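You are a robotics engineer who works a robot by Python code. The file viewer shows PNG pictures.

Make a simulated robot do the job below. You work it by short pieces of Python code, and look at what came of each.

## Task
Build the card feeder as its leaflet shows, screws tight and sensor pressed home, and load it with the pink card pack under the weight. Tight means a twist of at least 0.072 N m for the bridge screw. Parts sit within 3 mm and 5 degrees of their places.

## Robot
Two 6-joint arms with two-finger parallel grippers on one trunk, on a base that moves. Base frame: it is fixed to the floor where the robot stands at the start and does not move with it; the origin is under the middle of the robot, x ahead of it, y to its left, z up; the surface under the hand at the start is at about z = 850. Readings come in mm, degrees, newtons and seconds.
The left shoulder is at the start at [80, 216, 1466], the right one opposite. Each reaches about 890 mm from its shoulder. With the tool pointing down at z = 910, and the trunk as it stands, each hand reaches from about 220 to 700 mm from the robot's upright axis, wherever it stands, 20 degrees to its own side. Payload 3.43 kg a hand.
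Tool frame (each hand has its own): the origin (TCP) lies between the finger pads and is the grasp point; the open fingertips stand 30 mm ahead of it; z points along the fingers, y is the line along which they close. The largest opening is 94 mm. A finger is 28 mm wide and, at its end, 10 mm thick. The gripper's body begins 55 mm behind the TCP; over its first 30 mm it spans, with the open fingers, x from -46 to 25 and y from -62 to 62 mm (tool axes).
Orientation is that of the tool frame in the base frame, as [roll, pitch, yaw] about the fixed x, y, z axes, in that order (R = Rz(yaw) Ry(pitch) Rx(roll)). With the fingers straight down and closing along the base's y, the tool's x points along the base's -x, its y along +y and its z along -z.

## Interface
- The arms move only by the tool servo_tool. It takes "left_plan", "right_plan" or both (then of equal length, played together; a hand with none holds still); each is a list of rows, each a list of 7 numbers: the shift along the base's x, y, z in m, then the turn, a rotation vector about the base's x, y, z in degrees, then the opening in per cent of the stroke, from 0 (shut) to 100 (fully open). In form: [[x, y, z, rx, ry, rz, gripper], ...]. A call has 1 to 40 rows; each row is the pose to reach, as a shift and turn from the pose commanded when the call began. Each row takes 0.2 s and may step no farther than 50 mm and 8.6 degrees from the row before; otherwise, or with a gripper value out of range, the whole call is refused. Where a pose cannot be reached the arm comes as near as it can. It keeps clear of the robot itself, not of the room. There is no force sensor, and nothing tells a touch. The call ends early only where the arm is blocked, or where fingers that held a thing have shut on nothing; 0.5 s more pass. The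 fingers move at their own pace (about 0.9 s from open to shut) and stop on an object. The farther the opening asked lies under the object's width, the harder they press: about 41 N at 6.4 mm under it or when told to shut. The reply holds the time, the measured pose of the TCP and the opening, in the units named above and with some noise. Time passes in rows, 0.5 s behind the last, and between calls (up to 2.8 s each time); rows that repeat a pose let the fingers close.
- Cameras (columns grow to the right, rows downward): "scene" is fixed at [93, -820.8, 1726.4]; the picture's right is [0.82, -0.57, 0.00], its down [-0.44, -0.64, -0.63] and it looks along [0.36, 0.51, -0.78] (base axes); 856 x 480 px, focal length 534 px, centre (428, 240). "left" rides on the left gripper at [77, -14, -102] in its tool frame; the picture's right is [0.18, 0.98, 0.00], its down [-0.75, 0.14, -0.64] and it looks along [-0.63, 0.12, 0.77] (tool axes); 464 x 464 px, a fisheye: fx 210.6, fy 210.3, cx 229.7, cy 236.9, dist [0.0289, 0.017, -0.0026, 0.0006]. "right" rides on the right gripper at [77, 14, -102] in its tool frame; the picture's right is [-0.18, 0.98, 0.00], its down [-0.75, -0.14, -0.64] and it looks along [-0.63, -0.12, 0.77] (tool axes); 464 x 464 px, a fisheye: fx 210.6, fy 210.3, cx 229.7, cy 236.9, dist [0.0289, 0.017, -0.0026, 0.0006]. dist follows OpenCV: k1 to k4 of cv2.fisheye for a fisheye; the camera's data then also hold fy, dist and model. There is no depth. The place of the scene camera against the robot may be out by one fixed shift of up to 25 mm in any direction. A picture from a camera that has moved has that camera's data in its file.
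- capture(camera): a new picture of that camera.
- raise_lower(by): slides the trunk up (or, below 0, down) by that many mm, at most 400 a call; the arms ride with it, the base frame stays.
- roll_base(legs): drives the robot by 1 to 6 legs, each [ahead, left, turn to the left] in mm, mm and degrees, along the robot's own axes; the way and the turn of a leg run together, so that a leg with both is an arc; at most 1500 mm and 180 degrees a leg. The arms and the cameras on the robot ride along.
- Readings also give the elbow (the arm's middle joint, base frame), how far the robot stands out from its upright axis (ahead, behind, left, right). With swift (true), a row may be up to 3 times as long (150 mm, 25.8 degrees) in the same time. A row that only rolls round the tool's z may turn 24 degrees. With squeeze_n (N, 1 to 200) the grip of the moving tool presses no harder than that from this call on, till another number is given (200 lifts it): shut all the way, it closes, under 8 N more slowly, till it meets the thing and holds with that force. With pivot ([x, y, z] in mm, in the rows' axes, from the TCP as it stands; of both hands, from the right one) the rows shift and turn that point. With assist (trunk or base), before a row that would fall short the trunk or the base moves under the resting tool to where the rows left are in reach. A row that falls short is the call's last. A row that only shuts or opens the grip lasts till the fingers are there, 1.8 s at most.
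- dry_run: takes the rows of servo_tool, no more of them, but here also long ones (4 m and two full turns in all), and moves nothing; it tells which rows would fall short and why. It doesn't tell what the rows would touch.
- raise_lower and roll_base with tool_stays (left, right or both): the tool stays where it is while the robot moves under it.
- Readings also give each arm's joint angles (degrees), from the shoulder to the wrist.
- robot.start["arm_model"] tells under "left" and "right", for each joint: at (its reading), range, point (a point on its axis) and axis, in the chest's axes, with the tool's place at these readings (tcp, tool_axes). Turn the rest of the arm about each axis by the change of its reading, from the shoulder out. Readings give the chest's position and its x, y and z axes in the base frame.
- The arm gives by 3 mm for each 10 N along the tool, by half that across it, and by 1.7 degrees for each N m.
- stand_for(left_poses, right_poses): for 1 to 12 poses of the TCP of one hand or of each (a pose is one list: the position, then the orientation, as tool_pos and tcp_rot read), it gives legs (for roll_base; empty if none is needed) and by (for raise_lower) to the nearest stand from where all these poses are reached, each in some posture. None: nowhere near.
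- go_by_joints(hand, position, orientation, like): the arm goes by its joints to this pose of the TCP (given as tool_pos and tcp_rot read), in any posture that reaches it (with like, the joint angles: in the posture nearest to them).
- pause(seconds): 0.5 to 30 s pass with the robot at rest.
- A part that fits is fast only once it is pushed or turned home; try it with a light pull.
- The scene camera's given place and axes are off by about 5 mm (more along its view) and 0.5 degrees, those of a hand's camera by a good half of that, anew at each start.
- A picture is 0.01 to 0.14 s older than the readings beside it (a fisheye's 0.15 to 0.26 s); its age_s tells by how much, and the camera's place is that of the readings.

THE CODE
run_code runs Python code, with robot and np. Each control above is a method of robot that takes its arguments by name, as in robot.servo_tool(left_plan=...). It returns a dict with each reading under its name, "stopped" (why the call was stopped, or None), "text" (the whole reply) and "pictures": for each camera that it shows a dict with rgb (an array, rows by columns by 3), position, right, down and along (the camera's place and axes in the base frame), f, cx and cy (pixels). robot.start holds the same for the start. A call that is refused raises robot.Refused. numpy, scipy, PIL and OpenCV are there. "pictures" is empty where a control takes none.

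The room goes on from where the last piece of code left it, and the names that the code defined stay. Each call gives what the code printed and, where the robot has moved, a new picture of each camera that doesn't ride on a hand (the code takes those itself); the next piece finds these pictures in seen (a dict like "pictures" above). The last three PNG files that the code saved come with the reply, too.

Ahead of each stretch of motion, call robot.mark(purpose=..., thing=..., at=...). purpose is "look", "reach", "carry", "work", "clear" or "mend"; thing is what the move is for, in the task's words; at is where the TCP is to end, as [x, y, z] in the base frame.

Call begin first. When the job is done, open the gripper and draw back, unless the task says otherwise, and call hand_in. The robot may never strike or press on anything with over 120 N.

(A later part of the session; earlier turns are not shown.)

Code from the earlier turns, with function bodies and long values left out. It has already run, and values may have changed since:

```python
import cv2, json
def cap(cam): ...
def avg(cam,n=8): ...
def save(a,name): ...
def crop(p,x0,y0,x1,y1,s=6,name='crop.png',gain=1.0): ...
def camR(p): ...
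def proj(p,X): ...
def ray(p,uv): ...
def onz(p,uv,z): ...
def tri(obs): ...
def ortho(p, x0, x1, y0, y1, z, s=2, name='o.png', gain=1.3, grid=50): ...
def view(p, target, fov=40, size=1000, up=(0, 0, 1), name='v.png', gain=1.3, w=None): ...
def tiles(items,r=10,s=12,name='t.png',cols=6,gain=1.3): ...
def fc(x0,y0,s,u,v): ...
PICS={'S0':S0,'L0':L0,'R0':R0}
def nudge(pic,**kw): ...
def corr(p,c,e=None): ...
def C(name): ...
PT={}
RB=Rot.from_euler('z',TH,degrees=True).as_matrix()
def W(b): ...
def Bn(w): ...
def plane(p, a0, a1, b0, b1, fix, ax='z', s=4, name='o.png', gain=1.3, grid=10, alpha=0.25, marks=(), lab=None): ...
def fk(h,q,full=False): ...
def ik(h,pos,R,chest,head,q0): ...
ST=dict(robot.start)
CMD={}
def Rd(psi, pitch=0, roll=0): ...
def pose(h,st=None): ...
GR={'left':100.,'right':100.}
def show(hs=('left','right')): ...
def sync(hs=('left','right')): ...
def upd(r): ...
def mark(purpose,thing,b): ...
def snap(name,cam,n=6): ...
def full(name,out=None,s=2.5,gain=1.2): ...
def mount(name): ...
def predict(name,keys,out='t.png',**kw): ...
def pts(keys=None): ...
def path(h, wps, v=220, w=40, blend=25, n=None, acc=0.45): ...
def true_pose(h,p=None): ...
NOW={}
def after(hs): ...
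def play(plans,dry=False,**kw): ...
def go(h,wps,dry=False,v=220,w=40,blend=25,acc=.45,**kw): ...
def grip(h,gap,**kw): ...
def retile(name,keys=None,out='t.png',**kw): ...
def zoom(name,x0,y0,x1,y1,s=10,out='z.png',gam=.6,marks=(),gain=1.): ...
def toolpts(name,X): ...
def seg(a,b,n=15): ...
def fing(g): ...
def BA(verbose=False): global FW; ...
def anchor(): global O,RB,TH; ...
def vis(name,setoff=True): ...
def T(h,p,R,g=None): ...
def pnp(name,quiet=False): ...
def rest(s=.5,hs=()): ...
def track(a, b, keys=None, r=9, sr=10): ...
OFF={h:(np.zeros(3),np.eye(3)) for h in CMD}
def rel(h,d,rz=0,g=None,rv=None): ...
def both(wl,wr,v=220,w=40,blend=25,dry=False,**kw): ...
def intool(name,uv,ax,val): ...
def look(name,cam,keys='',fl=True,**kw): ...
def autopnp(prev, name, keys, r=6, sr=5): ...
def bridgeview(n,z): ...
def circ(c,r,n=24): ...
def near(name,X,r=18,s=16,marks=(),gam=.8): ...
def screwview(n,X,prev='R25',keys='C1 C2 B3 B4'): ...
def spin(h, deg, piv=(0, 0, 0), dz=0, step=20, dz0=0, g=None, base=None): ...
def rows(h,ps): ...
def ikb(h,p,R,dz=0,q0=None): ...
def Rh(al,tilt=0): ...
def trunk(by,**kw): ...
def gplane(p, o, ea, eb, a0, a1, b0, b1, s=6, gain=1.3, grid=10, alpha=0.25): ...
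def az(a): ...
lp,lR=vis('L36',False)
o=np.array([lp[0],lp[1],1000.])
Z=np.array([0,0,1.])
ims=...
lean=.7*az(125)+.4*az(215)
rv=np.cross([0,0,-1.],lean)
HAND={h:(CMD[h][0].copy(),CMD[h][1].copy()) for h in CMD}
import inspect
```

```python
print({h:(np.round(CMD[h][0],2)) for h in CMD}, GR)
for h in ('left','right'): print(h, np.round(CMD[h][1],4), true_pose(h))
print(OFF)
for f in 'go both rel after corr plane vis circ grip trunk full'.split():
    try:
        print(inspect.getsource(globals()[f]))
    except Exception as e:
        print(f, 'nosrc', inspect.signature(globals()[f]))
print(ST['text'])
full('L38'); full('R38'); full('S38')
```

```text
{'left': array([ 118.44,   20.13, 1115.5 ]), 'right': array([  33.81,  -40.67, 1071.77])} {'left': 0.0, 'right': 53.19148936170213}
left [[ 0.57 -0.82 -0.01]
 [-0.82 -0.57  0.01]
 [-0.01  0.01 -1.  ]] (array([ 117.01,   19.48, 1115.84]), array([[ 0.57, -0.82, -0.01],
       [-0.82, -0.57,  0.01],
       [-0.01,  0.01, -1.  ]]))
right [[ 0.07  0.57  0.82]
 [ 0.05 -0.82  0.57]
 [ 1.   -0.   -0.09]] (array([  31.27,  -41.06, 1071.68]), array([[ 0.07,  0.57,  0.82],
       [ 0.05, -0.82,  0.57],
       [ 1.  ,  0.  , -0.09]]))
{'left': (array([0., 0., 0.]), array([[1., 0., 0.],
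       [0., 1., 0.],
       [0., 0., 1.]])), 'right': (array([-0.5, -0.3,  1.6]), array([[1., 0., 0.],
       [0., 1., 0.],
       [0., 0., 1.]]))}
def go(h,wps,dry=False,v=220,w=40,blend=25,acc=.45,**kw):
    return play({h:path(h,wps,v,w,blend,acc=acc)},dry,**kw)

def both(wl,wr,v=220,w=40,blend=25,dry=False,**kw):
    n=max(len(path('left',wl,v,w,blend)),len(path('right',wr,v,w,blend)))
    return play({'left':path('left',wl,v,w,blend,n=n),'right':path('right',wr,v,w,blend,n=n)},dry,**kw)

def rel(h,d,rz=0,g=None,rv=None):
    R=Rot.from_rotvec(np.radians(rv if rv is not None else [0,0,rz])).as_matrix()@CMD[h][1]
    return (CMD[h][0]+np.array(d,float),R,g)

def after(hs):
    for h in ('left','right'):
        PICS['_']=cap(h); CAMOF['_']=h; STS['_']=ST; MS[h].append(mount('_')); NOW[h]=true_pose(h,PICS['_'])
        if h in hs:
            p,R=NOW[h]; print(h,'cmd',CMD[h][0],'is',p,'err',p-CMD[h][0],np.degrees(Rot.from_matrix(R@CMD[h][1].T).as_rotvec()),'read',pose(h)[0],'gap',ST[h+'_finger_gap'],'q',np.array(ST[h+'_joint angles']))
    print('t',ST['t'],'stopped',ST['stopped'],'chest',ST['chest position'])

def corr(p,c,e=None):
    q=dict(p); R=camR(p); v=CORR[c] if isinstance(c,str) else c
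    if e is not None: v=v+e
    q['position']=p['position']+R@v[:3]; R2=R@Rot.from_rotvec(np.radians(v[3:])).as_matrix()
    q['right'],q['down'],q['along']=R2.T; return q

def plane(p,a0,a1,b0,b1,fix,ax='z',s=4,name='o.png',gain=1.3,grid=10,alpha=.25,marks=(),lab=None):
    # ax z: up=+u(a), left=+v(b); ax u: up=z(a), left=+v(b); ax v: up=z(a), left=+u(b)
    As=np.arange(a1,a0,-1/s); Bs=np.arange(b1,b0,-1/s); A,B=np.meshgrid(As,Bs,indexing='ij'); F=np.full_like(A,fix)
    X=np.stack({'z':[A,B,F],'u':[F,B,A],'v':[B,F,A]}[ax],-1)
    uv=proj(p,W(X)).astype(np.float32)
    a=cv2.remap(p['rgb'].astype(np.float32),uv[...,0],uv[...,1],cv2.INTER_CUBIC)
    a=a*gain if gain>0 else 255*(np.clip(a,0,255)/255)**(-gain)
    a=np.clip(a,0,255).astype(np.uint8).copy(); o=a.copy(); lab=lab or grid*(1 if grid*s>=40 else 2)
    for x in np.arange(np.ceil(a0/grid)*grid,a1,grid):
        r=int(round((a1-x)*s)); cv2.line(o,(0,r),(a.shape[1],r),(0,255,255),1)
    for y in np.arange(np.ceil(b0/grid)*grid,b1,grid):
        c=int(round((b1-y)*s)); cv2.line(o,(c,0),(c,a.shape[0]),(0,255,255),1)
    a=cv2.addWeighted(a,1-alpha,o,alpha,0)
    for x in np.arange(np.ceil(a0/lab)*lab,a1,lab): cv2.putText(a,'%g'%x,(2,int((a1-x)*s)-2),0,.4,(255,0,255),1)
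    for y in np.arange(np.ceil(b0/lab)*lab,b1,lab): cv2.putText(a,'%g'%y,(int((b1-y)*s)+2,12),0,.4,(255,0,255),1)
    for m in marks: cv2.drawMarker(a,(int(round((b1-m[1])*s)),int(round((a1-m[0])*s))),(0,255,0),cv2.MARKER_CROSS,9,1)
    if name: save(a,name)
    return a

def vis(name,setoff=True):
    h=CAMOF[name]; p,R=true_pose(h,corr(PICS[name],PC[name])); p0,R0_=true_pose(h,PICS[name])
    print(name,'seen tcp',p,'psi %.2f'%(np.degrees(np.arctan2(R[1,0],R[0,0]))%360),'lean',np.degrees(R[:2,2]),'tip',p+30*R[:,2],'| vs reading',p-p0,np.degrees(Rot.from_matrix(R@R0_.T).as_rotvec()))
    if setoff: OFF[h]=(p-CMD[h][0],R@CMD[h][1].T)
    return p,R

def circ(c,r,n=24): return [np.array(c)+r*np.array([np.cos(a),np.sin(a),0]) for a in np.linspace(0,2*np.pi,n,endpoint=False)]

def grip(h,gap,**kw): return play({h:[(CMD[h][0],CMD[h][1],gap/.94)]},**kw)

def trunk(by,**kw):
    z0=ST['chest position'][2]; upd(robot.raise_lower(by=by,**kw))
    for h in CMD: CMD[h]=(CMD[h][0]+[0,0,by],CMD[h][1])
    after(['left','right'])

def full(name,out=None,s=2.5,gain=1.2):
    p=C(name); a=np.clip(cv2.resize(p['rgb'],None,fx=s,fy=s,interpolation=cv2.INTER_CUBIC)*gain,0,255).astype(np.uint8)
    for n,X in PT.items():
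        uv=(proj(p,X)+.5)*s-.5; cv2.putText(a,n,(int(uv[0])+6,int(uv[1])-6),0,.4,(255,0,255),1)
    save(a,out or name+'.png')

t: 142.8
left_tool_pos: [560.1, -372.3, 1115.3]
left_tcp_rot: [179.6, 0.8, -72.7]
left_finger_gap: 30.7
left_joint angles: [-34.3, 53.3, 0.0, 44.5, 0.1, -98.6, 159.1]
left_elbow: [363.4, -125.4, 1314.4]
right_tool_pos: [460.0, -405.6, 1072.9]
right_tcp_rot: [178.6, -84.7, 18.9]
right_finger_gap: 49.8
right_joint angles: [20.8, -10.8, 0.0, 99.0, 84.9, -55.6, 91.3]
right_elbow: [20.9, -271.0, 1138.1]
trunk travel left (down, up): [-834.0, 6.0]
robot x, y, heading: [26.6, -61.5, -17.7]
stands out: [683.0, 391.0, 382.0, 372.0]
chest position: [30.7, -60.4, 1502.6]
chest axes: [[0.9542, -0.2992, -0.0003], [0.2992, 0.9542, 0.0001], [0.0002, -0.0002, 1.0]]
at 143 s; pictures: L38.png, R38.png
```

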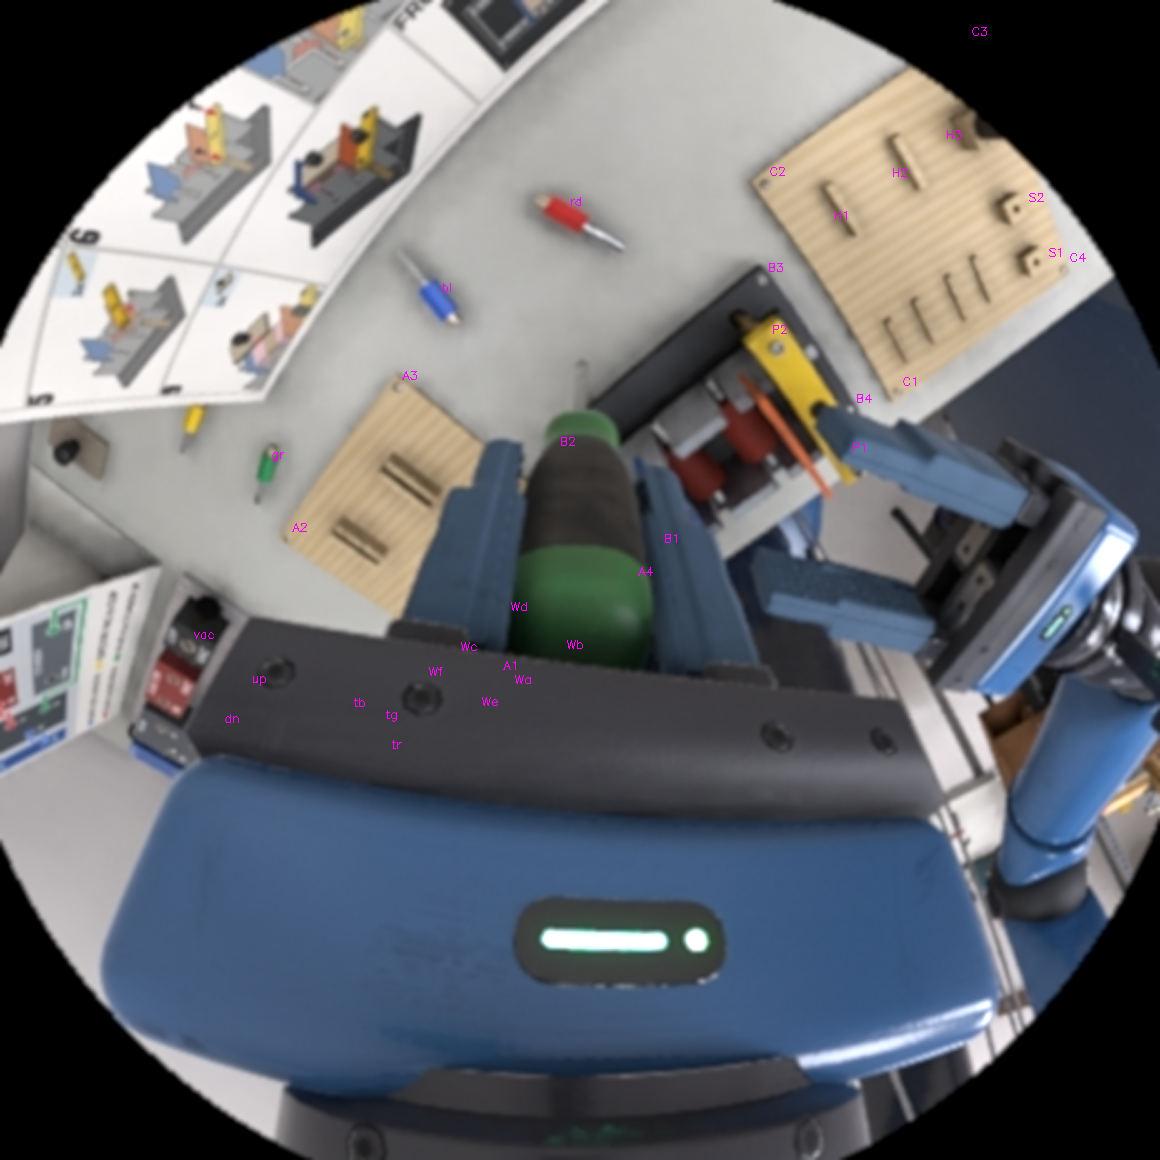

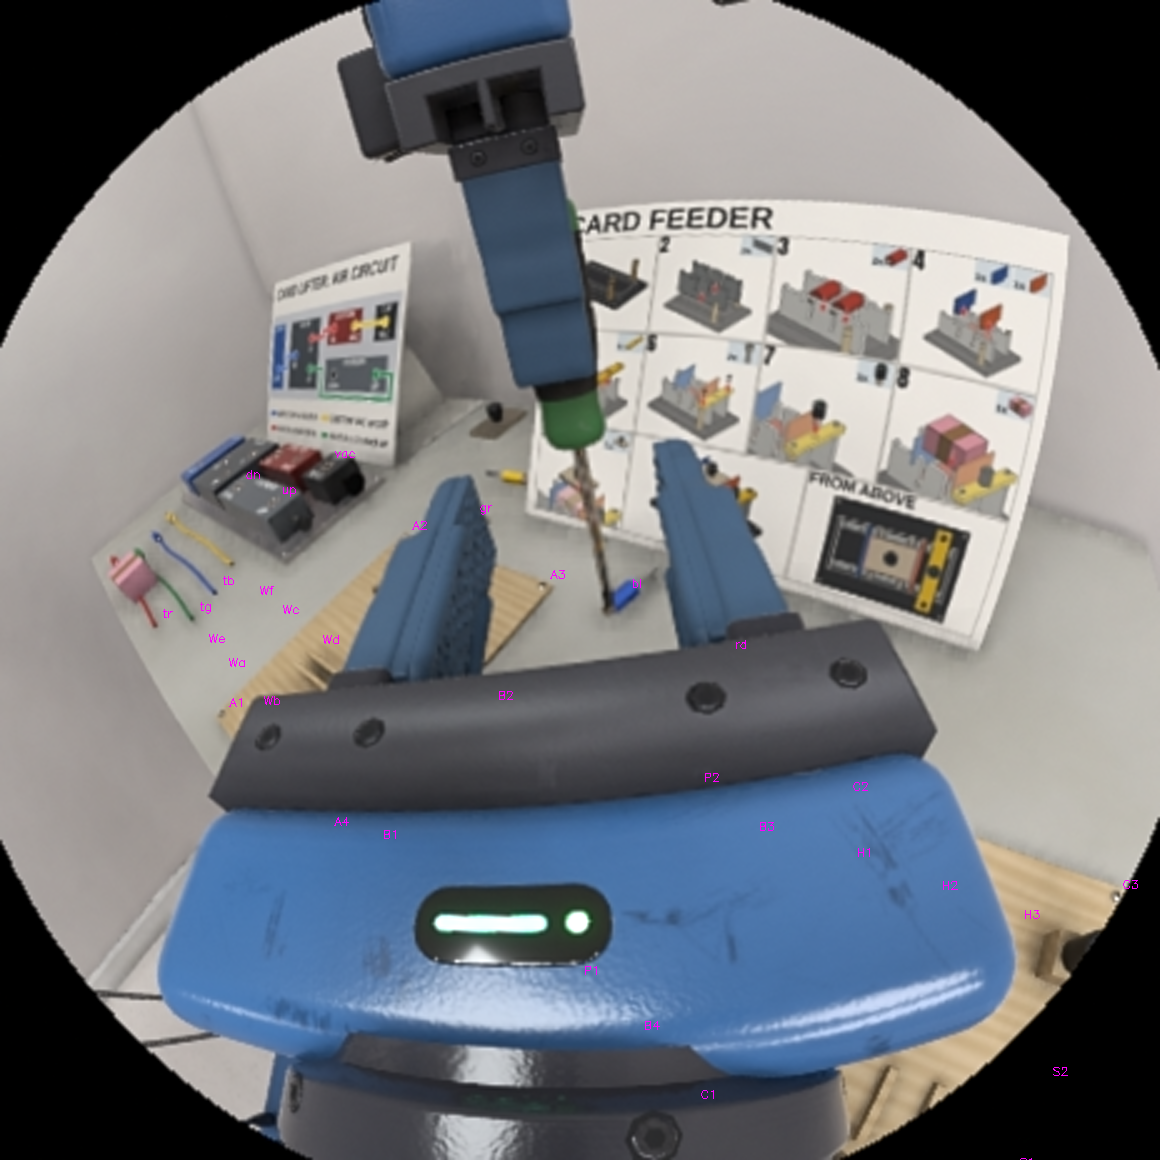

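```python
autopnp('L33','L38','A3 B3 C2 C1')
vis('L38',False)
a=zoom('L38',213,128,253,178,18,None)
b=zoom('R38',223,210,263,260,18,None)
print([k for k in PICS if k[0]=='S'])
c=zoom('S38',473,220,513,270,18,None)
save(np.hstack([a,b,c]),'z.png')
predict('R38','A1 A3 C3 tr tg tb'.split(),'t.png')
```

```text
A3(0.2,-0.1) B3(-0.1,-0.3) C2(-0.5,-0.2) C1(0.2,0.3)
L38 seen tcp [ 117.73   19.3  1115.5 ] psi 304.95 lean [-0.67  0.32] tip [ 117.38   19.47 1085.5 ] | vs reading [ 0.72 -0.18 -0.35] [-0.03 -0.08  0.03]
['S0', 'S1', 'S4', 'S6', 'S14', 'S16', 'S17', 'S19', 'S20', 'S21', 'S22', 'S25', 'S26', 'S27', 'S30', 'S31', 'S36', 'S38']
at 143 s; pictures: t.png
```

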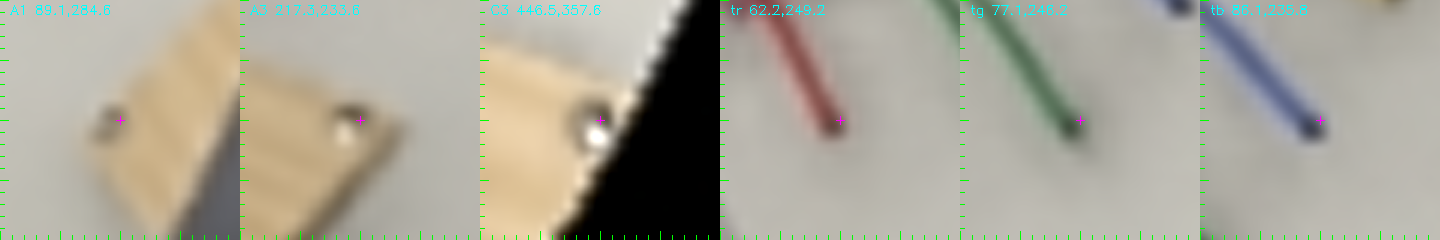

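```python
nudge('R38',A1=(-1.0,.2),A3=(-1.0,.1),C3=(-.6,.5),tr=(-.7,.5),tg=(-.8,.6),tb=(-.8,.7)); pnp('R38'); vis('R38',False)
save(np.hstack([a,b,c]),'z.png')
```

```text
A1(0.2,0.1) A3(0.2,0.2) C3(0.0,-0.2) tr(-0.0,-0.2) tg(0.1,-0.3) tb(0.1,-0.4)
R38 seen tcp [  32.18  -41.58 1071.56] psi 37.06 lean [46.79 32.66] tip [  56.68  -24.48 1068.84] | vs reading [ 0.91 -0.51 -0.12] [-0.05 -0.08 -0.11]
at 143 s; pictures: none, as the robot has not moved
```

```python
save(np.hstack([a,b,c]),'z2.png')
```

```text
at 143 s; pictures: none, as the robot has not moved
```

```python
save(np.hstack([a,b]),'z2.png'); save(c,'z3.png')
```

```text
at 143 s; pictures: z2.png, z3.png
```

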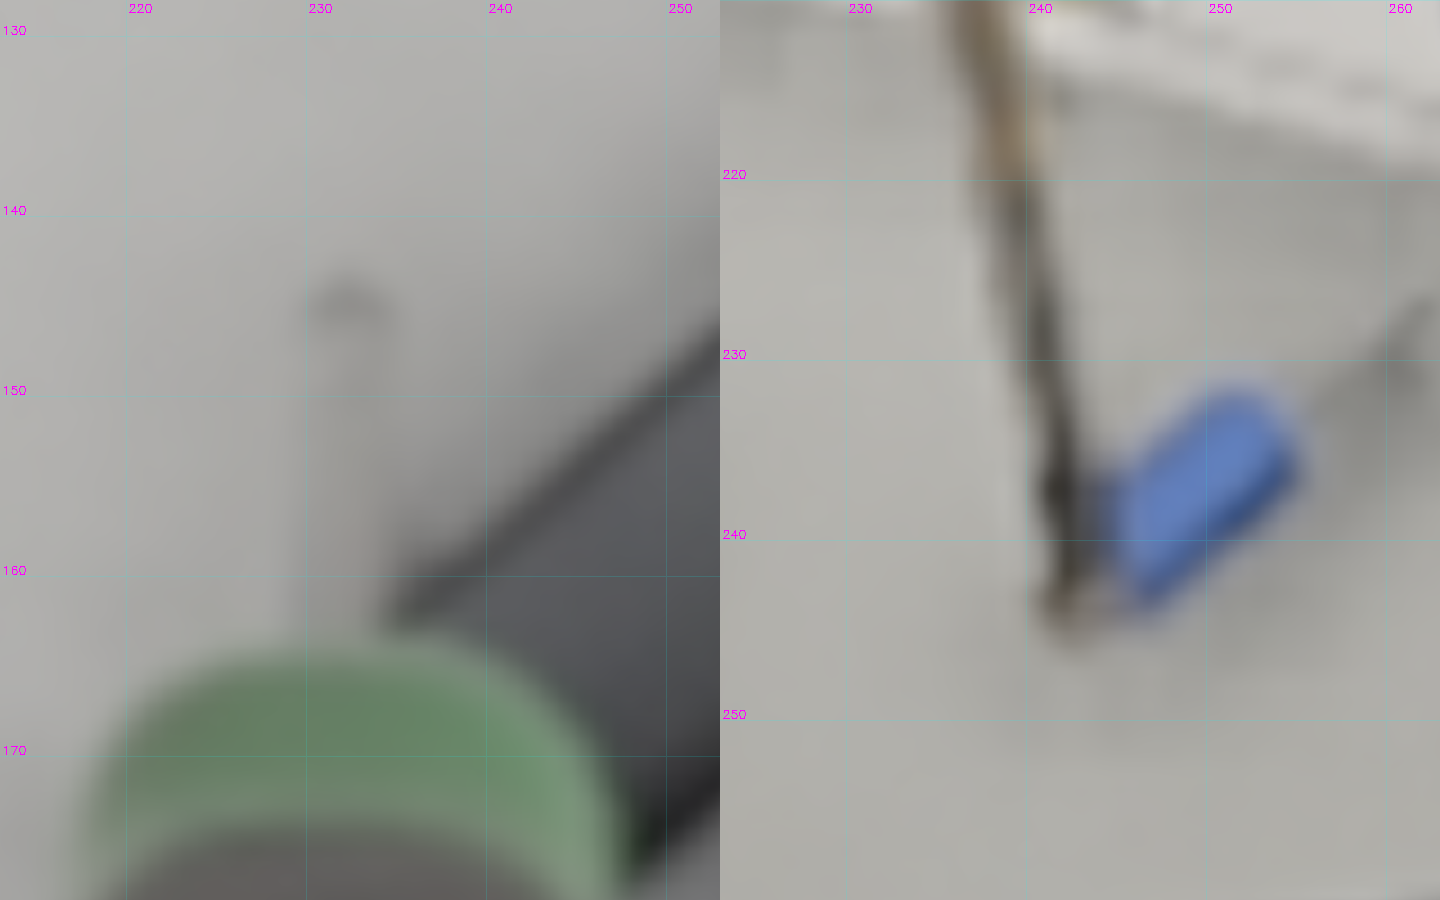

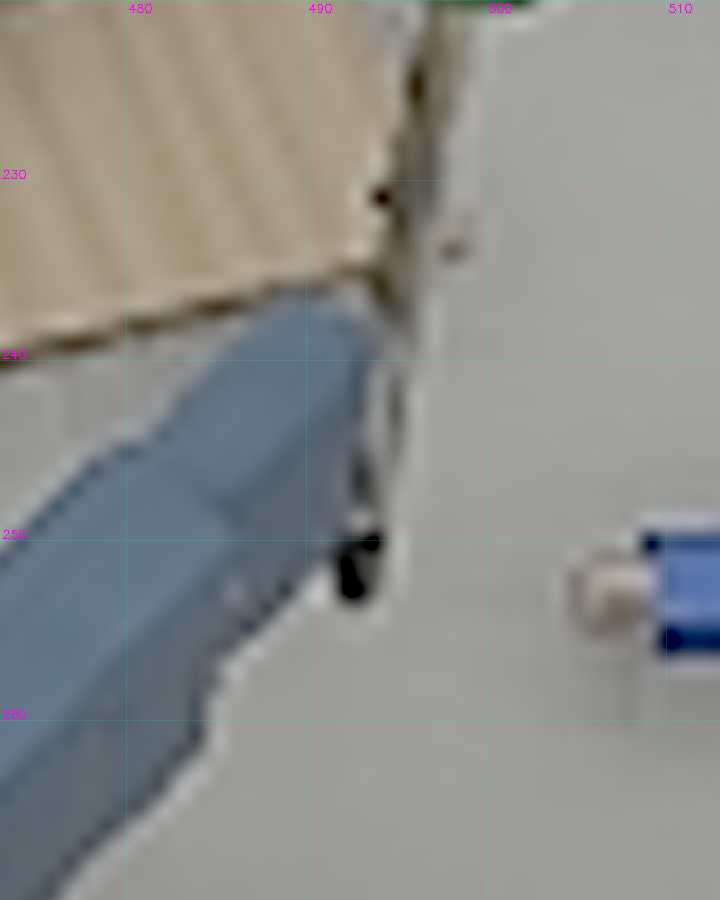

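```python
oL=(C('L38'),(232.4,143.5)); oR=(C('R38'),(242.7,241.5)); oS=(C('S38'),(492.5,253.3))
pL,RL=vis('L38',False)
for ob in ([oL,oR],[oL,oS],[oR,oS],[oL,oR,oS]):
    X,e=tri(ob); print(Bn(X),RL.T@(Bn(X)-pL),np.round(e,1).tolist())
print(intool('L38',(232.4,143.5),2,171), intool('L38',(232.4,143.5),0,0))
# shaft line in R38 against tool-frame plane y=0
for uv in [(237.6,210),(239.3,221),(241.0,230),(242.4,240)]:
    c_=C('R38'); o=RL.T@(Bn(c_['position'])-pL); d=RL.T@RB.T@ray(c_,uv); print(uv,o-d*o[1]/d[1])
def toolplane(name,p,R,x0,x1,z0,z1,s=6,axis=0,out='tp.png',gam=.7):
    Z,Xx=np.meshgrid(np.arange(z0,z1,1/s),np.arange(x0,x1,1/s),indexing='ij')
    P=np.zeros(Z.shape+(3,)); P[...,axis]=Xx; P[...,2]=Z
    uv=proj(C(name),W(P@R.T+p)).astype(np.float32)
    a=cv2.remap(C(name)['rgb'].astype(np.float32),uv[...,0],uv[...,1],cv2.INTER_CUBIC)
    a=(255*(np.clip(a,0,255)/255)**gam).astype(np.uint8).copy(); o=a.copy()
    for x in range(int(np.ceil(x0/10))*10,int(x1),10): cv2.line(o,(int((x-x0)*s),0),(int((x-x0)*s),a.shape[0]),(255,0,0) if x==0 else (0,255,255),1)
    for z in range(int(np.ceil(z0/10))*10,int(z1),10): cv2.line(o,(0,int((z-z0)*s)),(a.shape[1],int((z-z0)*s)),(0,255,255),1); cv2.putText(o,str(z),(2,int((z-z0)*s)-2),0,.4,(255,0,255),1)
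    a=cv2.addWeighted(a,.6,o,.4,0)
    if out: save(a,out)
    return a
save(np.hstack([toolplane('R38',pL,RL,-25,25,-40,190,5,0,None),toolplane('L38',pL,RL,-25,25,-40,190,5,1,None),toolplane('S38',pL,RL,-25,25,-40,190,5,0,None)]),'tp.png')
```

```text
L38 seen tcp [ 117.73   19.3  1115.5 ] psi 304.95 lean [-0.67  0.32] tip [ 117.38   19.47 1085.5 ] | vs reading [ 0.72 -0.18 -0.35] [-0.03 -0.08  0.03]
[114.92  16.87 947.86] [  2.28   2.64 167.64] [[-0.4, 1.0], [1.0, 0.2]]
[115.28  15.87 948.08] [  3.31   2.91 167.41] [[-0.0, 0.4], [0.2, 0.1]]
[116.71  19.7  944.39] [  1.03  -0.47 171.11] [[0.3, 0.4], [-0.0, -0.4]]
[115.02  16.8  947.73] [  2.4    2.59 167.77] [[-0.4, 0.9], [1.1, 0.2], [-0.1, -0.1]]
[  2.86   3.06 171.  ] [  0.     3.7  182.12]
(237.6, 210) [  1.8    0.   115.02]
(239.3, 221) [  1.34   0.   132.49]
(241.0, 230) [  1.35   0.   148.07]
(242.4, 240) [  0.72   0.   166.81]
at 143 s; pictures: tp.png
```

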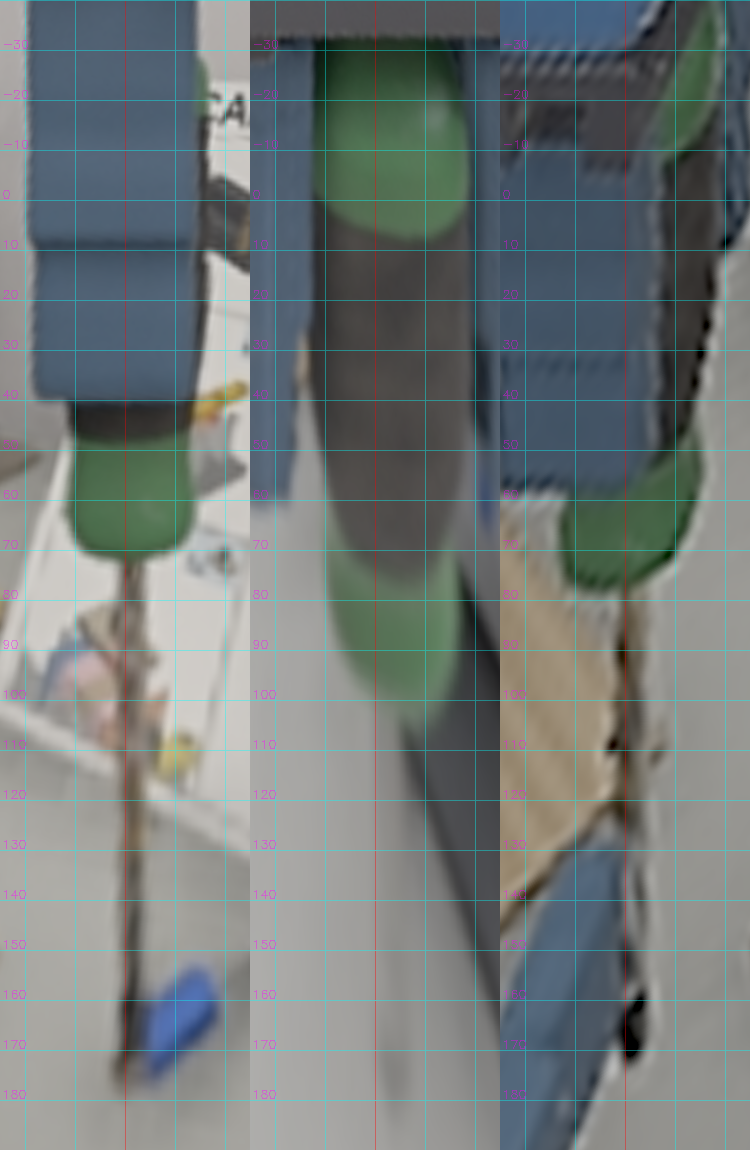

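```python
pR,RR=vis('R38',False)
SF=np.array([50.2,-65.3,940.5]); SN=np.array([-49.8,-65.5,940.5])
def preview(name,p0,R0,p,R,X):
    Xt=(np.array(X,float)-p)@R
    Xw=W(Xt@R0.T+p0); c=C(name)
    return proj(c,Xw),np.linalg.norm(Xw-c['position'],axis=-1)
for p,al,ti in [((-40,-150,990),60,-5),((-45,-150,965),60,-5),((-45,-140,965),50,-10),((-60,-135,960),40,-10),((-70,-130,955),35,-10),((-90,-125,945),35,-10),((-100,-120,940),35,-5.2),((-105,-115,940),35,-12)]:
    R=Rh(al,ti); uv,d=preview('R38',pR,RR,np.array(p,float),R,[SF,SN])
    print(p,al,ti,np.round(uv*2.5).tolist(),np.round(d),'cam',np.round(p+R@[77,14,-102]),ikb('right',p,R))
print({k:np.round(Bn(v),1).tolist() for k,v in PT.items()})
```

```text
R38 seen tcp [  32.18  -41.58 1071.56] psi 37.06 lean [46.79 32.66] tip [  56.68  -24.48 1068.84] | vs reading [ 0.91 -0.51 -0.12] [-0.05 -0.08 -0.11]
(-40, -150, 990) 60 -5 [[662.0, 461.0], [470.0, 558.0]] [251. 220.] cam [ -75. -239. 1076.] (array([  46.35,    8.04,    0.  ,   62.35,   79.59, -103.51,   68.45]), np.float64(3.7840401945753006e-13))
(-45, -150, 965) 60 -5 [[665.0, 410.0], [461.0, 505.0]] [242. 206.] cam [ -80. -239. 1051.] (array([  46.91,   10.05,    0.  ,   54.54,   78.01, -102.89,   62.49]), np.float64(2.851673002812501e-13))
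(-45, -140, 965) 50 -10 [[629.0, 394.0], [438.0, 521.0]] [236. 194.] cam [ -90. -216. 1059.] (array([ 46.58,   0.63,   0.  ,  69.97,  78.4 , -92.72,  69.76]), np.float64(2.2262277408684275e-12))
(-60, -135, 960) 40 -10 [[608.0, 376.0], [445.0, 511.0]] [243. 188.] cam [-118. -202. 1054.] (array([ 48.3 ,  -6.88,   0.  ,  76.93,  81.17, -84.95,  70.6 ]), np.float64(3.07214315536042e-13))
(-70, -130, 955) 35 -10 [[602.0, 361.0], [455.0, 495.0]] [246. 184.] cam [-133. -191. 1049.] (array([ 48.94, -10.77,   0.  ,  79.55,  82.79, -80.73,  69.91]), np.float64(2.875432912634477e-13))
(-90, -125, 945) 35 -10 [[630.0, 325.0], [493.0, 441.0]] [255. 186.] cam [-153. -186. 1039.] (array([ 51.82, -12.43,   0.  ,  78.95,  82.07, -83.07,  67.29]), np.float64(3.9169635164920377e-13))
(-100, -120, 940) 35 -5.2 [[651.0, 333.0], [522.0, 430.0]] [263. 189.] cam [-169. -186. 1026.] (array([ 53.61, -11.87,   0.  ,  73.79,  86.09, -86.25,  62.13]), np.float64(5.572773294324163e-13))
(-105, -115, 940) 35 -12 [[661.0, 295.0], [536.0, 404.0]] [259. 184.] cam [-166. -175. 1037.] (array([ 52.93, -15.11,   0.  ,  81.55,  79.79, -83.29,  67.28]), np.float64(6.60401405321622e-13))
{'A1': [-77.6, 322.9, 855.7], 'A2': [178.0, 322.9, 855.7], 'A3': [177.8, 137.0, 855.7], 'A4': [-78.0, 137.4, 855.7], 'B1': [-60.9, 95.5, 862.0], 'B2': [61.0, 95.3, 862.0], 'B3': [60.7, -95.3, 862.0], 'B4': [-60.8, -94.8, 862.0], 'C1': [-77.9, -136.7, 855.7], 'C2': [108.2, -136.5, 855.7], 'C3': [108.0, -322.6, 855.7], 'C4': [-77.8, -322.4, 855.7], 'P1': [-49.8, -65.5, 923.8], 'P2': [50.2, -65.2, 923.8], 'S1': [-50.0, -289.5, 874.3], 'S2': [-5.1, -289.7, 874.3], 'bl': [196.6, 68.9, 856.4], 'dn': [130.0, 643.3, 899.9], 'gr': [227.7, 267.0, 856.4], 'rd': [174.8, -28.2, 856.4], 'tb': [4.6, 518.6, 855.8], 'tg': [-37.3, 508.7, 855.8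], 'tr': [-79.6, 568.0, 855.8], 'up': [130.0, 514.2, 899.9], 'vac': [209.4, 498.9, 900.0], 'H1': [65.0, -149.5, 873.2], 'H2': [65.1, -199.5, 873.2], 'H3': [64.9, -249.5, 873.2], 'Wa': [-49.6, 263.3, 923.4], 'Wb': [-49.6, 197.6, 923.4], 'Wc': [10.2, 263.4, 923.4], 'Wd': [10.1, 197.7, 923.4], 'We': [-49.6, 311.9, 923.4], 'Wf': [10.0, 311.9, 923.4]}
at 143 s; pictures: none, as the robot has not moved
```

```python
TIP=np.array([2.2,2.8,169.])
for S in (SF,SN):
  for psi in (285,290,295,300):
    R=Rd(psi); p=S+[0,0,6]-R@TIP
    print(psi,p,ikb('left',p,R))
print(robot.start['arm_model']['left']['joints'][-1] if 'joints' in robot.start['arm_model']['left'] else robot.start['arm_model']['left'].keys())
a=near('L38',SF,10,24); b=near('S38',SF,10,24); c=near('S36',SN,10,24); save(np.hstack([a,b,c]),'z.png')
print([k for k in PICS])
```

```text
285 [  52.34  -62.45 1115.5 ] (array([-44.03,  52.6 ,   0.  ,  45.53,   0.  , -98.14, 148.95]), np.float64(2.251385617724367e-11))
290 [  52.08  -62.28 1115.5 ] (array([-44.03,  52.51,   0.  ,  45.71,   0.  , -98.22, 153.95]), np.float64(2.18020195336316e-11))
295 [  51.81  -62.12 1115.5 ] (array([-44.04,  52.43,   0.  ,  45.88,   0.  , -98.3 , 158.96]), np.float64(1.5503659905299262e-11))
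300 [  51.52  -61.99 1115.5 ] (array([-44.05,  52.34,   0.  ,  46.04,   0.  , -98.38, 163.97]), np.float64(1.5754438584855047e-11))
285 [ -47.66  -62.65 1115.5 ] (array([ -51.13,   38.13,    0.  ,   72.98,    0.  , -111.11,  156.05]), np.float64(1.70695348094026e-13))
290 [ -47.92  -62.48 1115.5 ] (array([ -51.14,   38.08,    0.  ,   73.07,    0.  , -111.15,  161.06]), np.float64(4.795558716616031e-13))
295 [ -48.19  -62.32 1115.5 ] (array([ -51.15,   38.03,    0.  ,   73.16,    0.  , -111.19,  166.07]), np.float64(4.056256407657934e-13))
300 [ -48.48  -62.19 1115.5 ] (array([ -51.16,   37.98,    0.  ,   73.25,    0.  , -111.23,  171.09]), np.float64(1.8773222408452954e-13))
dict_keys(['at', 'range', 'point', 'axis', 'slides', 'tcp', 'tool_axes'])
['S0', 'L0', 'R0', 'L1', 'R1', 'S1', '_', 'L2', 'L2b', 'R2', 'L3', 'L3b', 'L3c', 'L4', 'S4', 'L5', 'L6', 'S6', 'L7', 'L8', 'R9', 'L9', 'R10', 'R11', 'R12', 'R13', 'R14', 'S14', 'L15', 'L16', 'S16', 'L17', 'S17', 'L18', 'L19', 'S19', 'R19', 'R20', 'S20', 'L20', 'R21', 'S21', 'L21', 'R22', 'S22', 'L22', 'R23', 'L23', 'R23b', 'R24', 'R25', 'S25', 'L25', 'R26', 'L26', 'S26', 'R27', 'L27', 'S27', 'R28', 'L28', 'R29', 'L29', 'R30', 'S30', 'R31', 'S31', 'R32', 'R32b', 'R33', 'L33', 'R34', 'R35', 'R36', 'L36', 'S36', 'R37', 'R38', 'L38', 'S38']
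at 143 s; pictures: z.png
```

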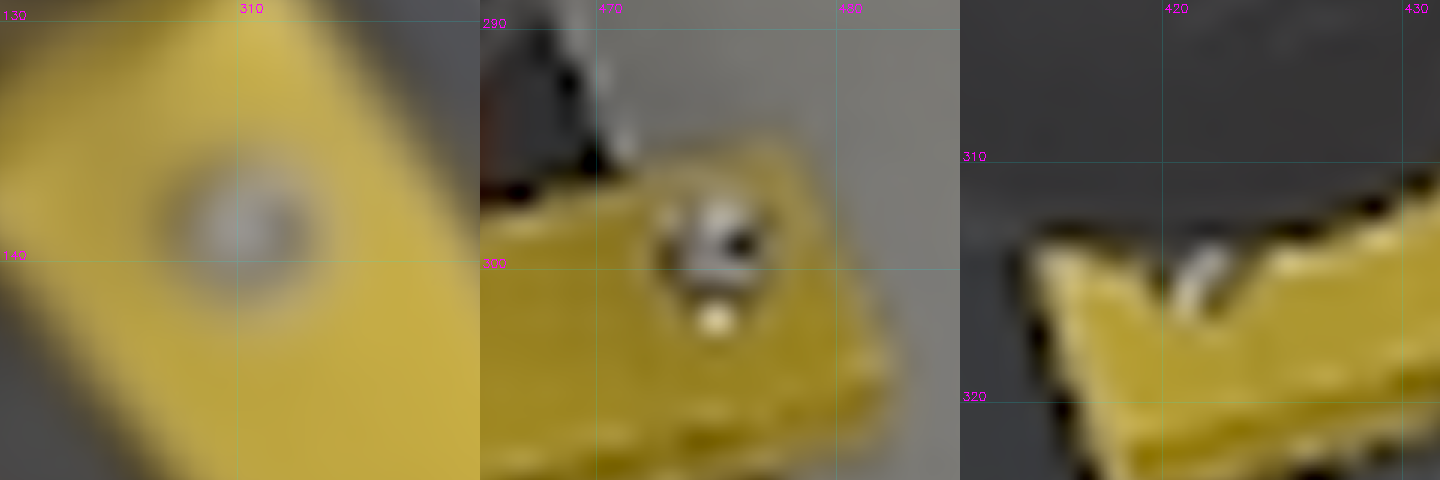

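```python
R=Rd(293); pl=SN+[0,0,5.5]-R@TIP+[.5,.6,0]
mark('carry','screwdriver to the near bridge screw',pl)
both([((57,-69,1122),Rd(299),None),(pl,R,None)],[((-75,-112,1010),None,None),((-97,-121,942),None,None)],v=180)
rest(.5,['left','right'])
look('L39','left'); look('R39','right'); snap('S39','scene')
save(np.hstack([near('L39',SN,14,20),near('R39',SN,14,20),near('S39',SN,14,20)]),'z.png')
```

```text
left cmd [ -47.58  -61.78 1115.  ] is [  40.63  -68.1  1121.78] err [88.21 -6.32  6.78] [0.01 0.02 5.4 ] read [  41.64  -68.26 1122.26] gap 30.7 q [ -45.    51.7    0.    48.8    0.  -100.5  163.3]
right cmd [ -97. -121.  942.] is [ -37.41  -87.68 1033.62] err [59.59 33.32 91.62] [-0.   -0.11  0.02] read [ -37.69  -88.02 1033.26] gap 49.8 q [ 37.1 -15.5   0.   95.7  87.8 -71.3  81.3]
t 144.8 stopped None chest [30.4, -60.4, 1502.7]
left cmd [ -47.58  -61.78 1115.  ] is [  40.91  -67.8  1121.5 ] err [88.5  -6.02  6.5 ] [0.01 0.04 5.42] read [  41.93  -67.85 1121.96] gap 30.7 q [ -44.9   51.7    0.    48.8    0.  -100.5  163.2]
right cmd [ -97. -121.  942.] is [ -37.32  -87.64 1033.61] err [59.68 33.36 91.61] [ 0.   -0.1   0.02] read [ -37.5   -87.96 1033.26] gap 49.8 q [ 37.1 -15.5   0.   95.7  87.8 -71.3  81.3]
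t 145.3 stopped None chest [30.6, -60.4, 1502.6]
at 145 s; pictures: scene, L39.png, R39.png, z.png
```

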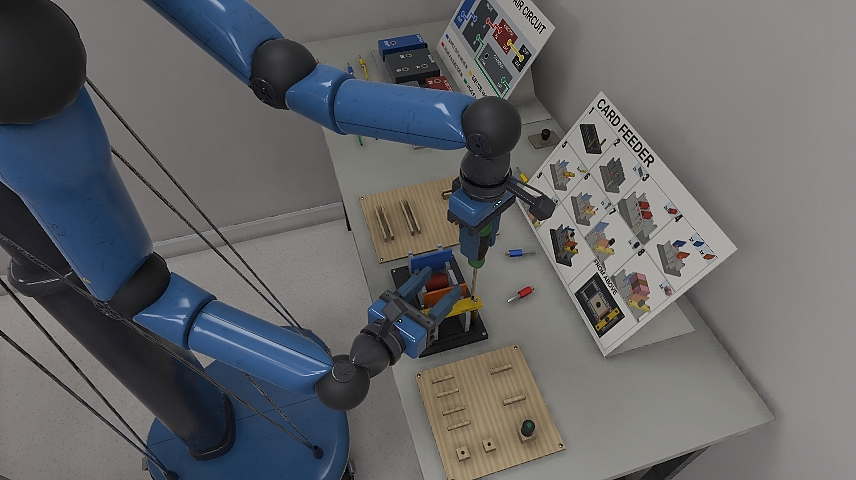

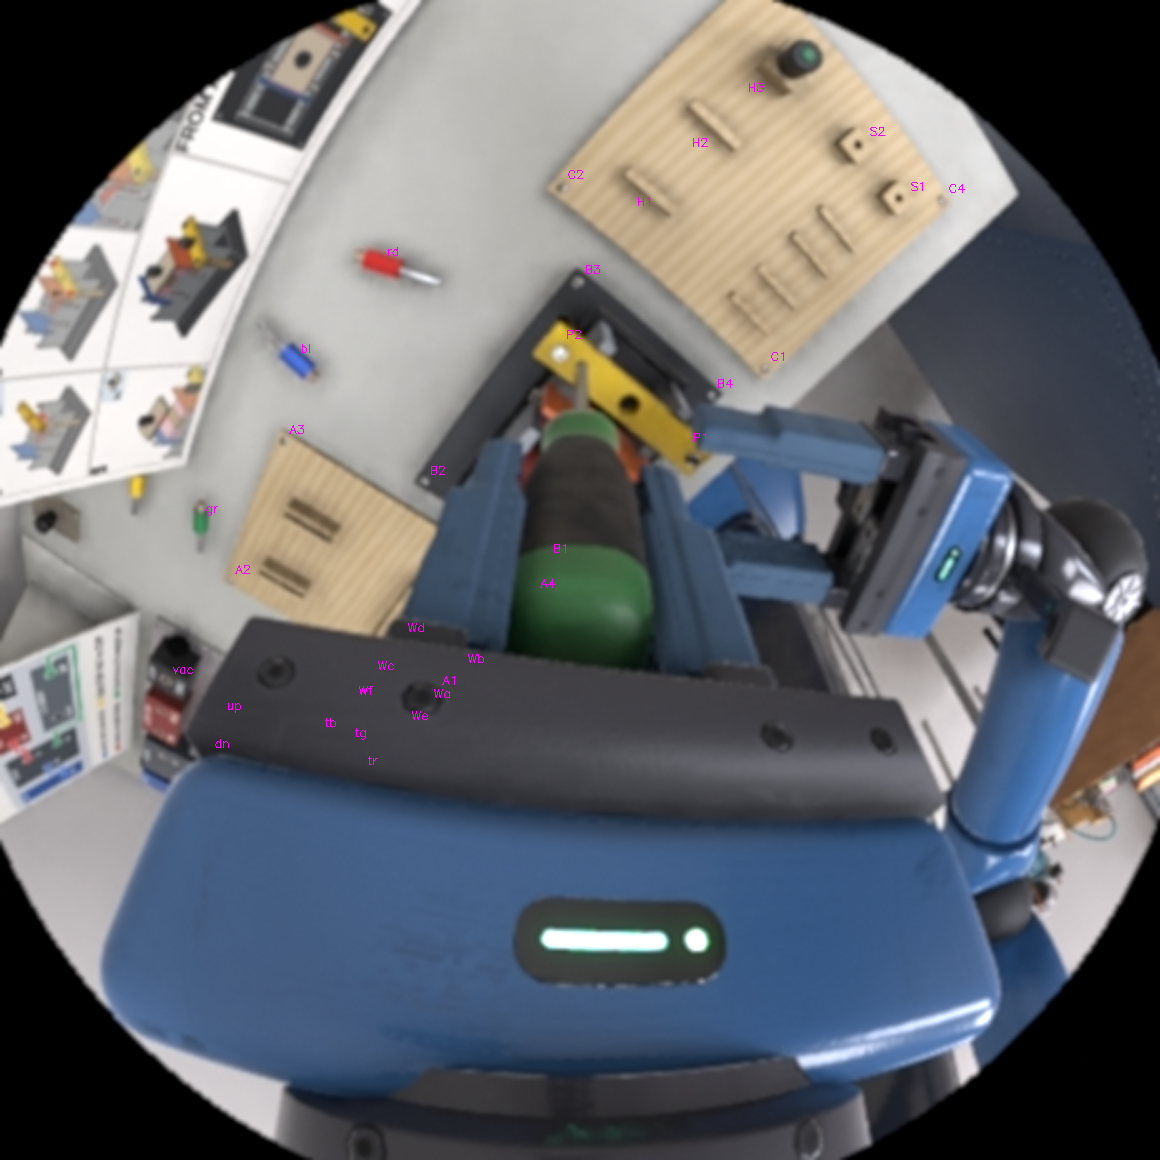

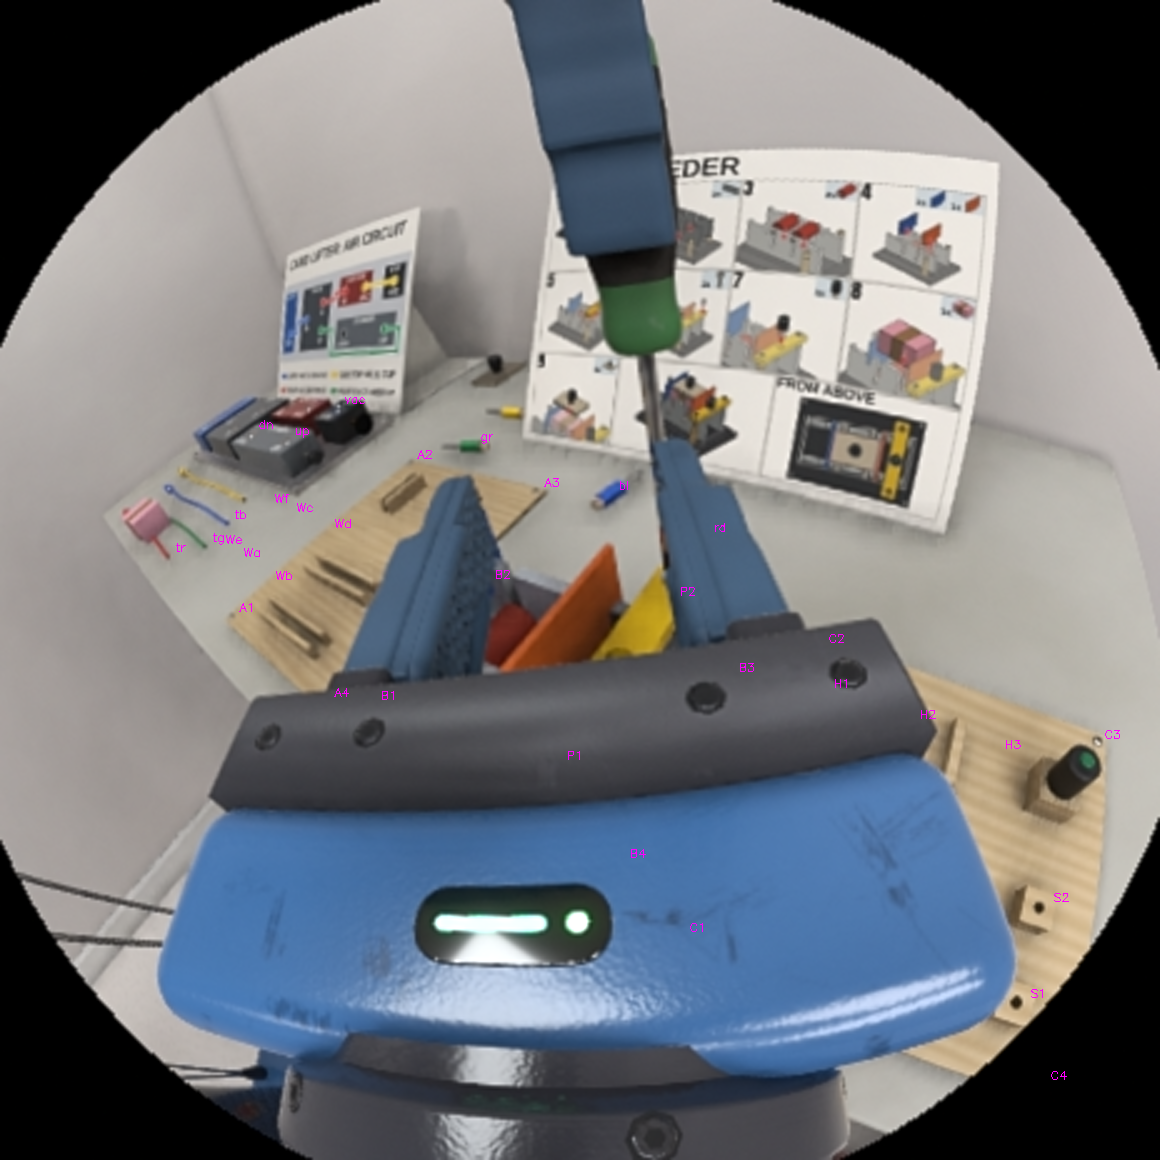

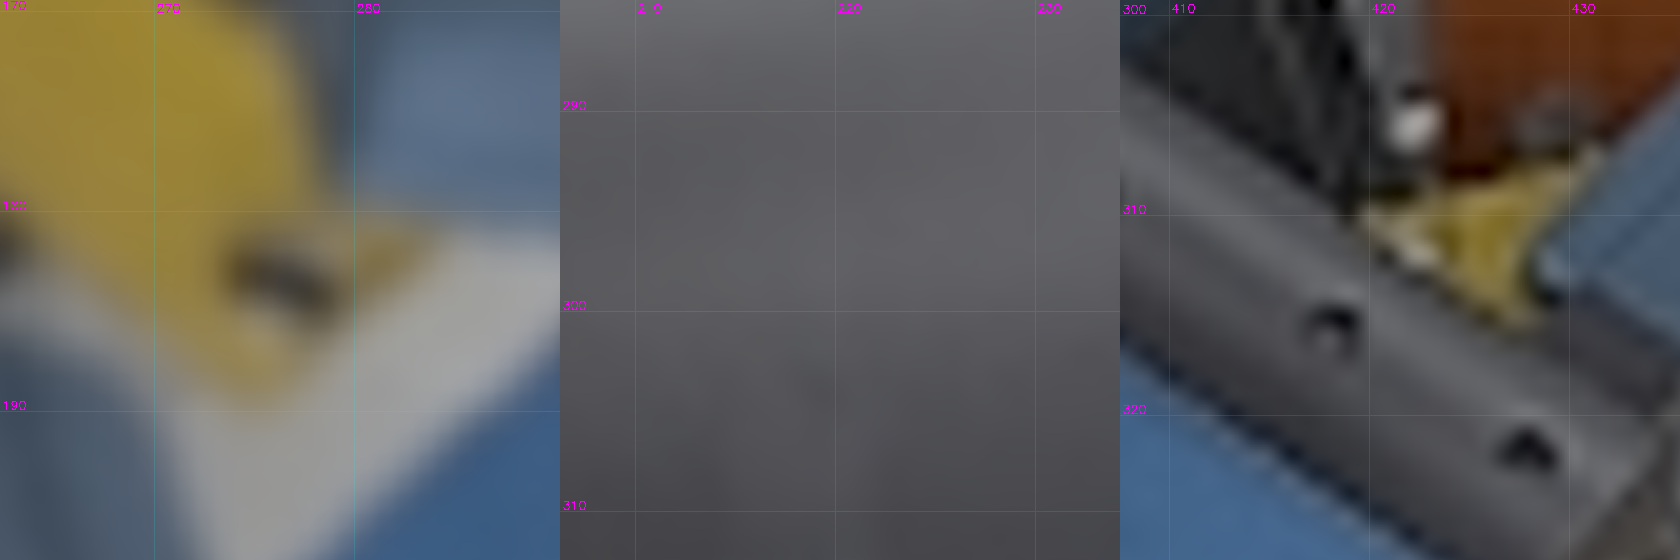

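```python
CMD['left']=HAND['left']; CMD['right']=(np.array([33.81,-40.67,1071.77]),CMD['right'][1])
wl=[((57,-69,1122),Rd(299),None),(pl,R,None)]; wr=[((-75,-112,1010),None,None),((-97,-121,942),None,None)]
n=max(len(path('left',wl,180,40,25)),len(path('right',wr,180,40,25)))
PL=path('left',wl,180,40,25,n=n); PR=path('right',wr,180,40,25,n=n)
for a,b in zip(PL,PR): print(a[0],b[0],ikb('right',b[0],b[1])[0])
print(robot.start['arm_model']['right']['range'])
print(ST['text'])
CMD['right']=(NOW['right'][0],CMD['right'][1]); CMD['left']=NOW['left']
go('right',wr,dry=True)
go('left',wl[1:],dry=True)
```

```text
[ 114.37   14.22 1115.93] [  28.31  -44.27 1068.65] [ 21.88 -11.07   0.    98.18  85.67 -56.68  89.96]
[ 102.33   -3.24 1117.2 ] [  12.07  -54.92 1059.43] [ 25.24 -12.46   0.    97.72  86.72 -59.91  87.54]
[  84.64  -28.91 1119.08] [ -11.8   -70.57 1045.88] [ 30.66 -14.12   0.    96.63  87.71 -65.16  84.16]
[  66.45  -54.35 1120.89] [ -35.99  -86.43 1032.15] [ 36.71 -15.27   0.    95.02  87.97 -71.03  80.95]
[  42.11  -67.02 1120.9 ] [ -60.04 -102.17 1018.27] [ 43.23 -15.84   0.    92.86  87.51 -77.31  77.85]
[  11.1   -65.83 1118.93] [ -78.06 -112.96  997.49] [ 48.21 -15.34   0.    88.46  86.98 -81.93  73.66]
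[ -19.91  -63.69 1116.85] [ -88.41 -117.49  968.56] [ 50.88 -13.72   0.    81.37  86.76 -84.15  68.02]
[ -40.74  -62.25 1115.46] [ -94.88 -120.13  948.56] [ 52.57 -12.24   0.    75.95  86.43 -85.45  63.98]
[ -47.58  -61.78 1115.  ] [ -97. -121.  942.] [ 53.13 -11.68   0.    74.07  86.28 -85.86  62.62]
[[-107.0, 107.0], [-66.0, 124.0], [0.0, 0.0], [2.0, 147.0], [-164.0, 164.0], [-115.0, 115.0], [-172.0, 172.0]]
t: 145.3
left_tool_pos: [461.0, -433.8, 1121.9]
left_tcp_rot: [-180.0, 0.0, -79.0]
left_finger_gap: 30.7
left_joint angles: [-44.9, 51.7, 0.0, 48.8, 0.0, -100.5, 163.2]
left_elbow: [312.1, -148.2, 1306.5]
right_tool_pos: [379.2, -429.1, 1033.2]
right_tcp_rot: [178.6, -84.7, 18.8]
right_finger_gap: 49.8
right_joint angles: [37.1, -15.5, 0.0, 95.7, 87.8, -71.3, 81.3]
right_elbow: [5.9, -241.4, 1142.2]
trunk travel left (down, up): [-834.0, 6.0]
robot x, y, heading: [26.6, -61.5, -17.7]
stands out: [598.0, 391.0, 382.0, 419.0]
chest position: [30.6, -60.4, 1502.6]
chest axes: [[0.9542, -0.2992, -0.0002], [0.2992, 0.9542, 0.0002], [0.0002, -0.0002, 1.0]]
right hand would fall short: row 1, 2, 3, 4, 5, 6 (row 1: the arm would meet the robot's body; short by 6.0 mm and 0.0 degrees; another posture of the arm reaches the last pose; with assist the robot looks for a place from which the rows are in reach)
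every row is in reach
at 145 s; pictures: scene
```

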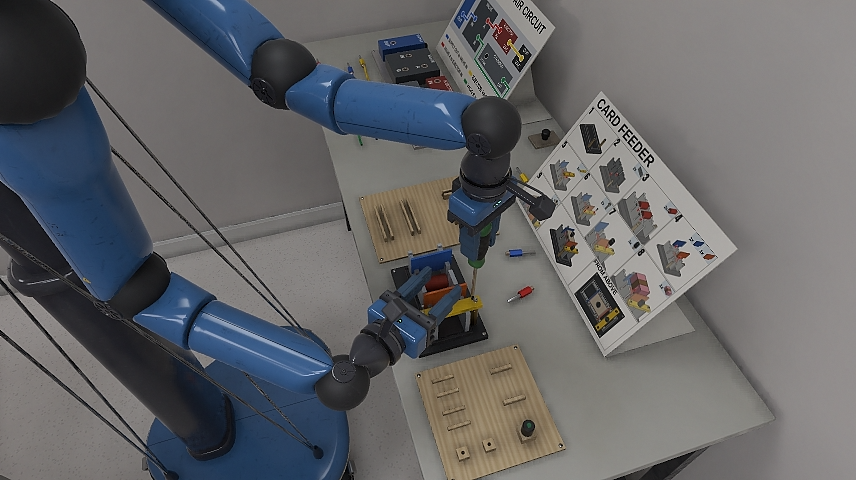

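```python
CMD['left']=(PL[4][0],PL[4][1])
def play(plans,dry=False,check=True,quiet=False,**kw):
    a={h+'_plan':rows(h,ps) for h,ps in plans.items()}
    if dry or check:
        r=robot.dry_run(**a)
        if dry: print(r['text']); return r
        if 'every row is in reach' not in r['text']: print(r['text']); raise RuntimeError('not in reach; nothing moved')
    r=upd(robot.servo_tool(**a,**kw)); globals()['LAST']=r
    for h,ps in plans.items(): CMD[h]=(np.array(ps[-1][0],float),ps[-1][1]); GR[h]=ps[-1][2]
    after(() if quiet else plans)
    if r['stopped'] or 'short' in r['text']: print(r['text']); raise RuntimeError('stopped')
    return r
for p,al,ti in [((-60,-135,950),48,-5),((-70,-135,945),48,-5),((-80,-135,945),48,-5),((-80,-135,940),45,-5),((-70,-140,940),50,-8)]:
    R_=Rh(al,ti); uv,d=preview('R38',pR,RR,np.array(p,float),R_,[SF,SN])
    print(p,al,ti,np.round(uv*2.5).tolist(),np.round(d),'cam',np.round(p+R_@[77,14,-102]),'lf',np.round(p+R_@[0,-35,30]),np.round(p+R_@[0,-25,30]),ikb('right',p,R_)[0])
    go('right',[((p[0]+18,-128,1000),Rh((al+35)/2+2,ti),None),(p,R_,None)],dry=True)
```

```text
(-60, -135, 950) 48 -5 [[649.0, 377.0], [463.0, 487.0]] [239. 187.] cam [-113. -215. 1036.] lf [-66. -89. 947.] [-59. -96. 947.] [ 48.51   0.27   0.    63.65  82.67 -93.54  63.42]
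every row is in reach
(-70, -135, 945) 48 -5 [[663.0, 359.0], [481.0, 461.0]] [244. 188.] cam [-123. -215. 1031.] lf [-76. -89. 942.] [-69. -96. 942.] [ 49.94  -0.29   0.    63.21  81.95 -94.67  62.26]
every row is in reach
(-80, -135, 945) 48 -5 [[676.0, 352.0], [503.0, 448.0]] [252. 192.] cam [-133. -215. 1031.] lf [-86. -89. 942.] [-79. -96. 942.] [ 51.42  -1.35   0.    64.4   81.27 -96.    62.19]
every row is in reach
(-80, -135, 940) 45 -5 [[658.0, 342.0], [489.0, 440.0]] [251. 189.] cam [-137. -212. 1026.] lf [-84. -89. 937.] [-77. -96. 937.] [ 51.72  -2.54   0.    64.62  82.46 -93.49  61.57]
every row is in reach
(-70, -140, 940) 50 -8 [[662.0, 332.0], [474.0, 435.0]] [243. 188.] cam [-117. -218. 1030.] lf [-78. -95. 936.] [ -70. -101.  936.] [ 50.11   0.9    0.    63.06  78.37 -95.38  62.72]
every row is in reach
at 145 s; pictures: scene
```

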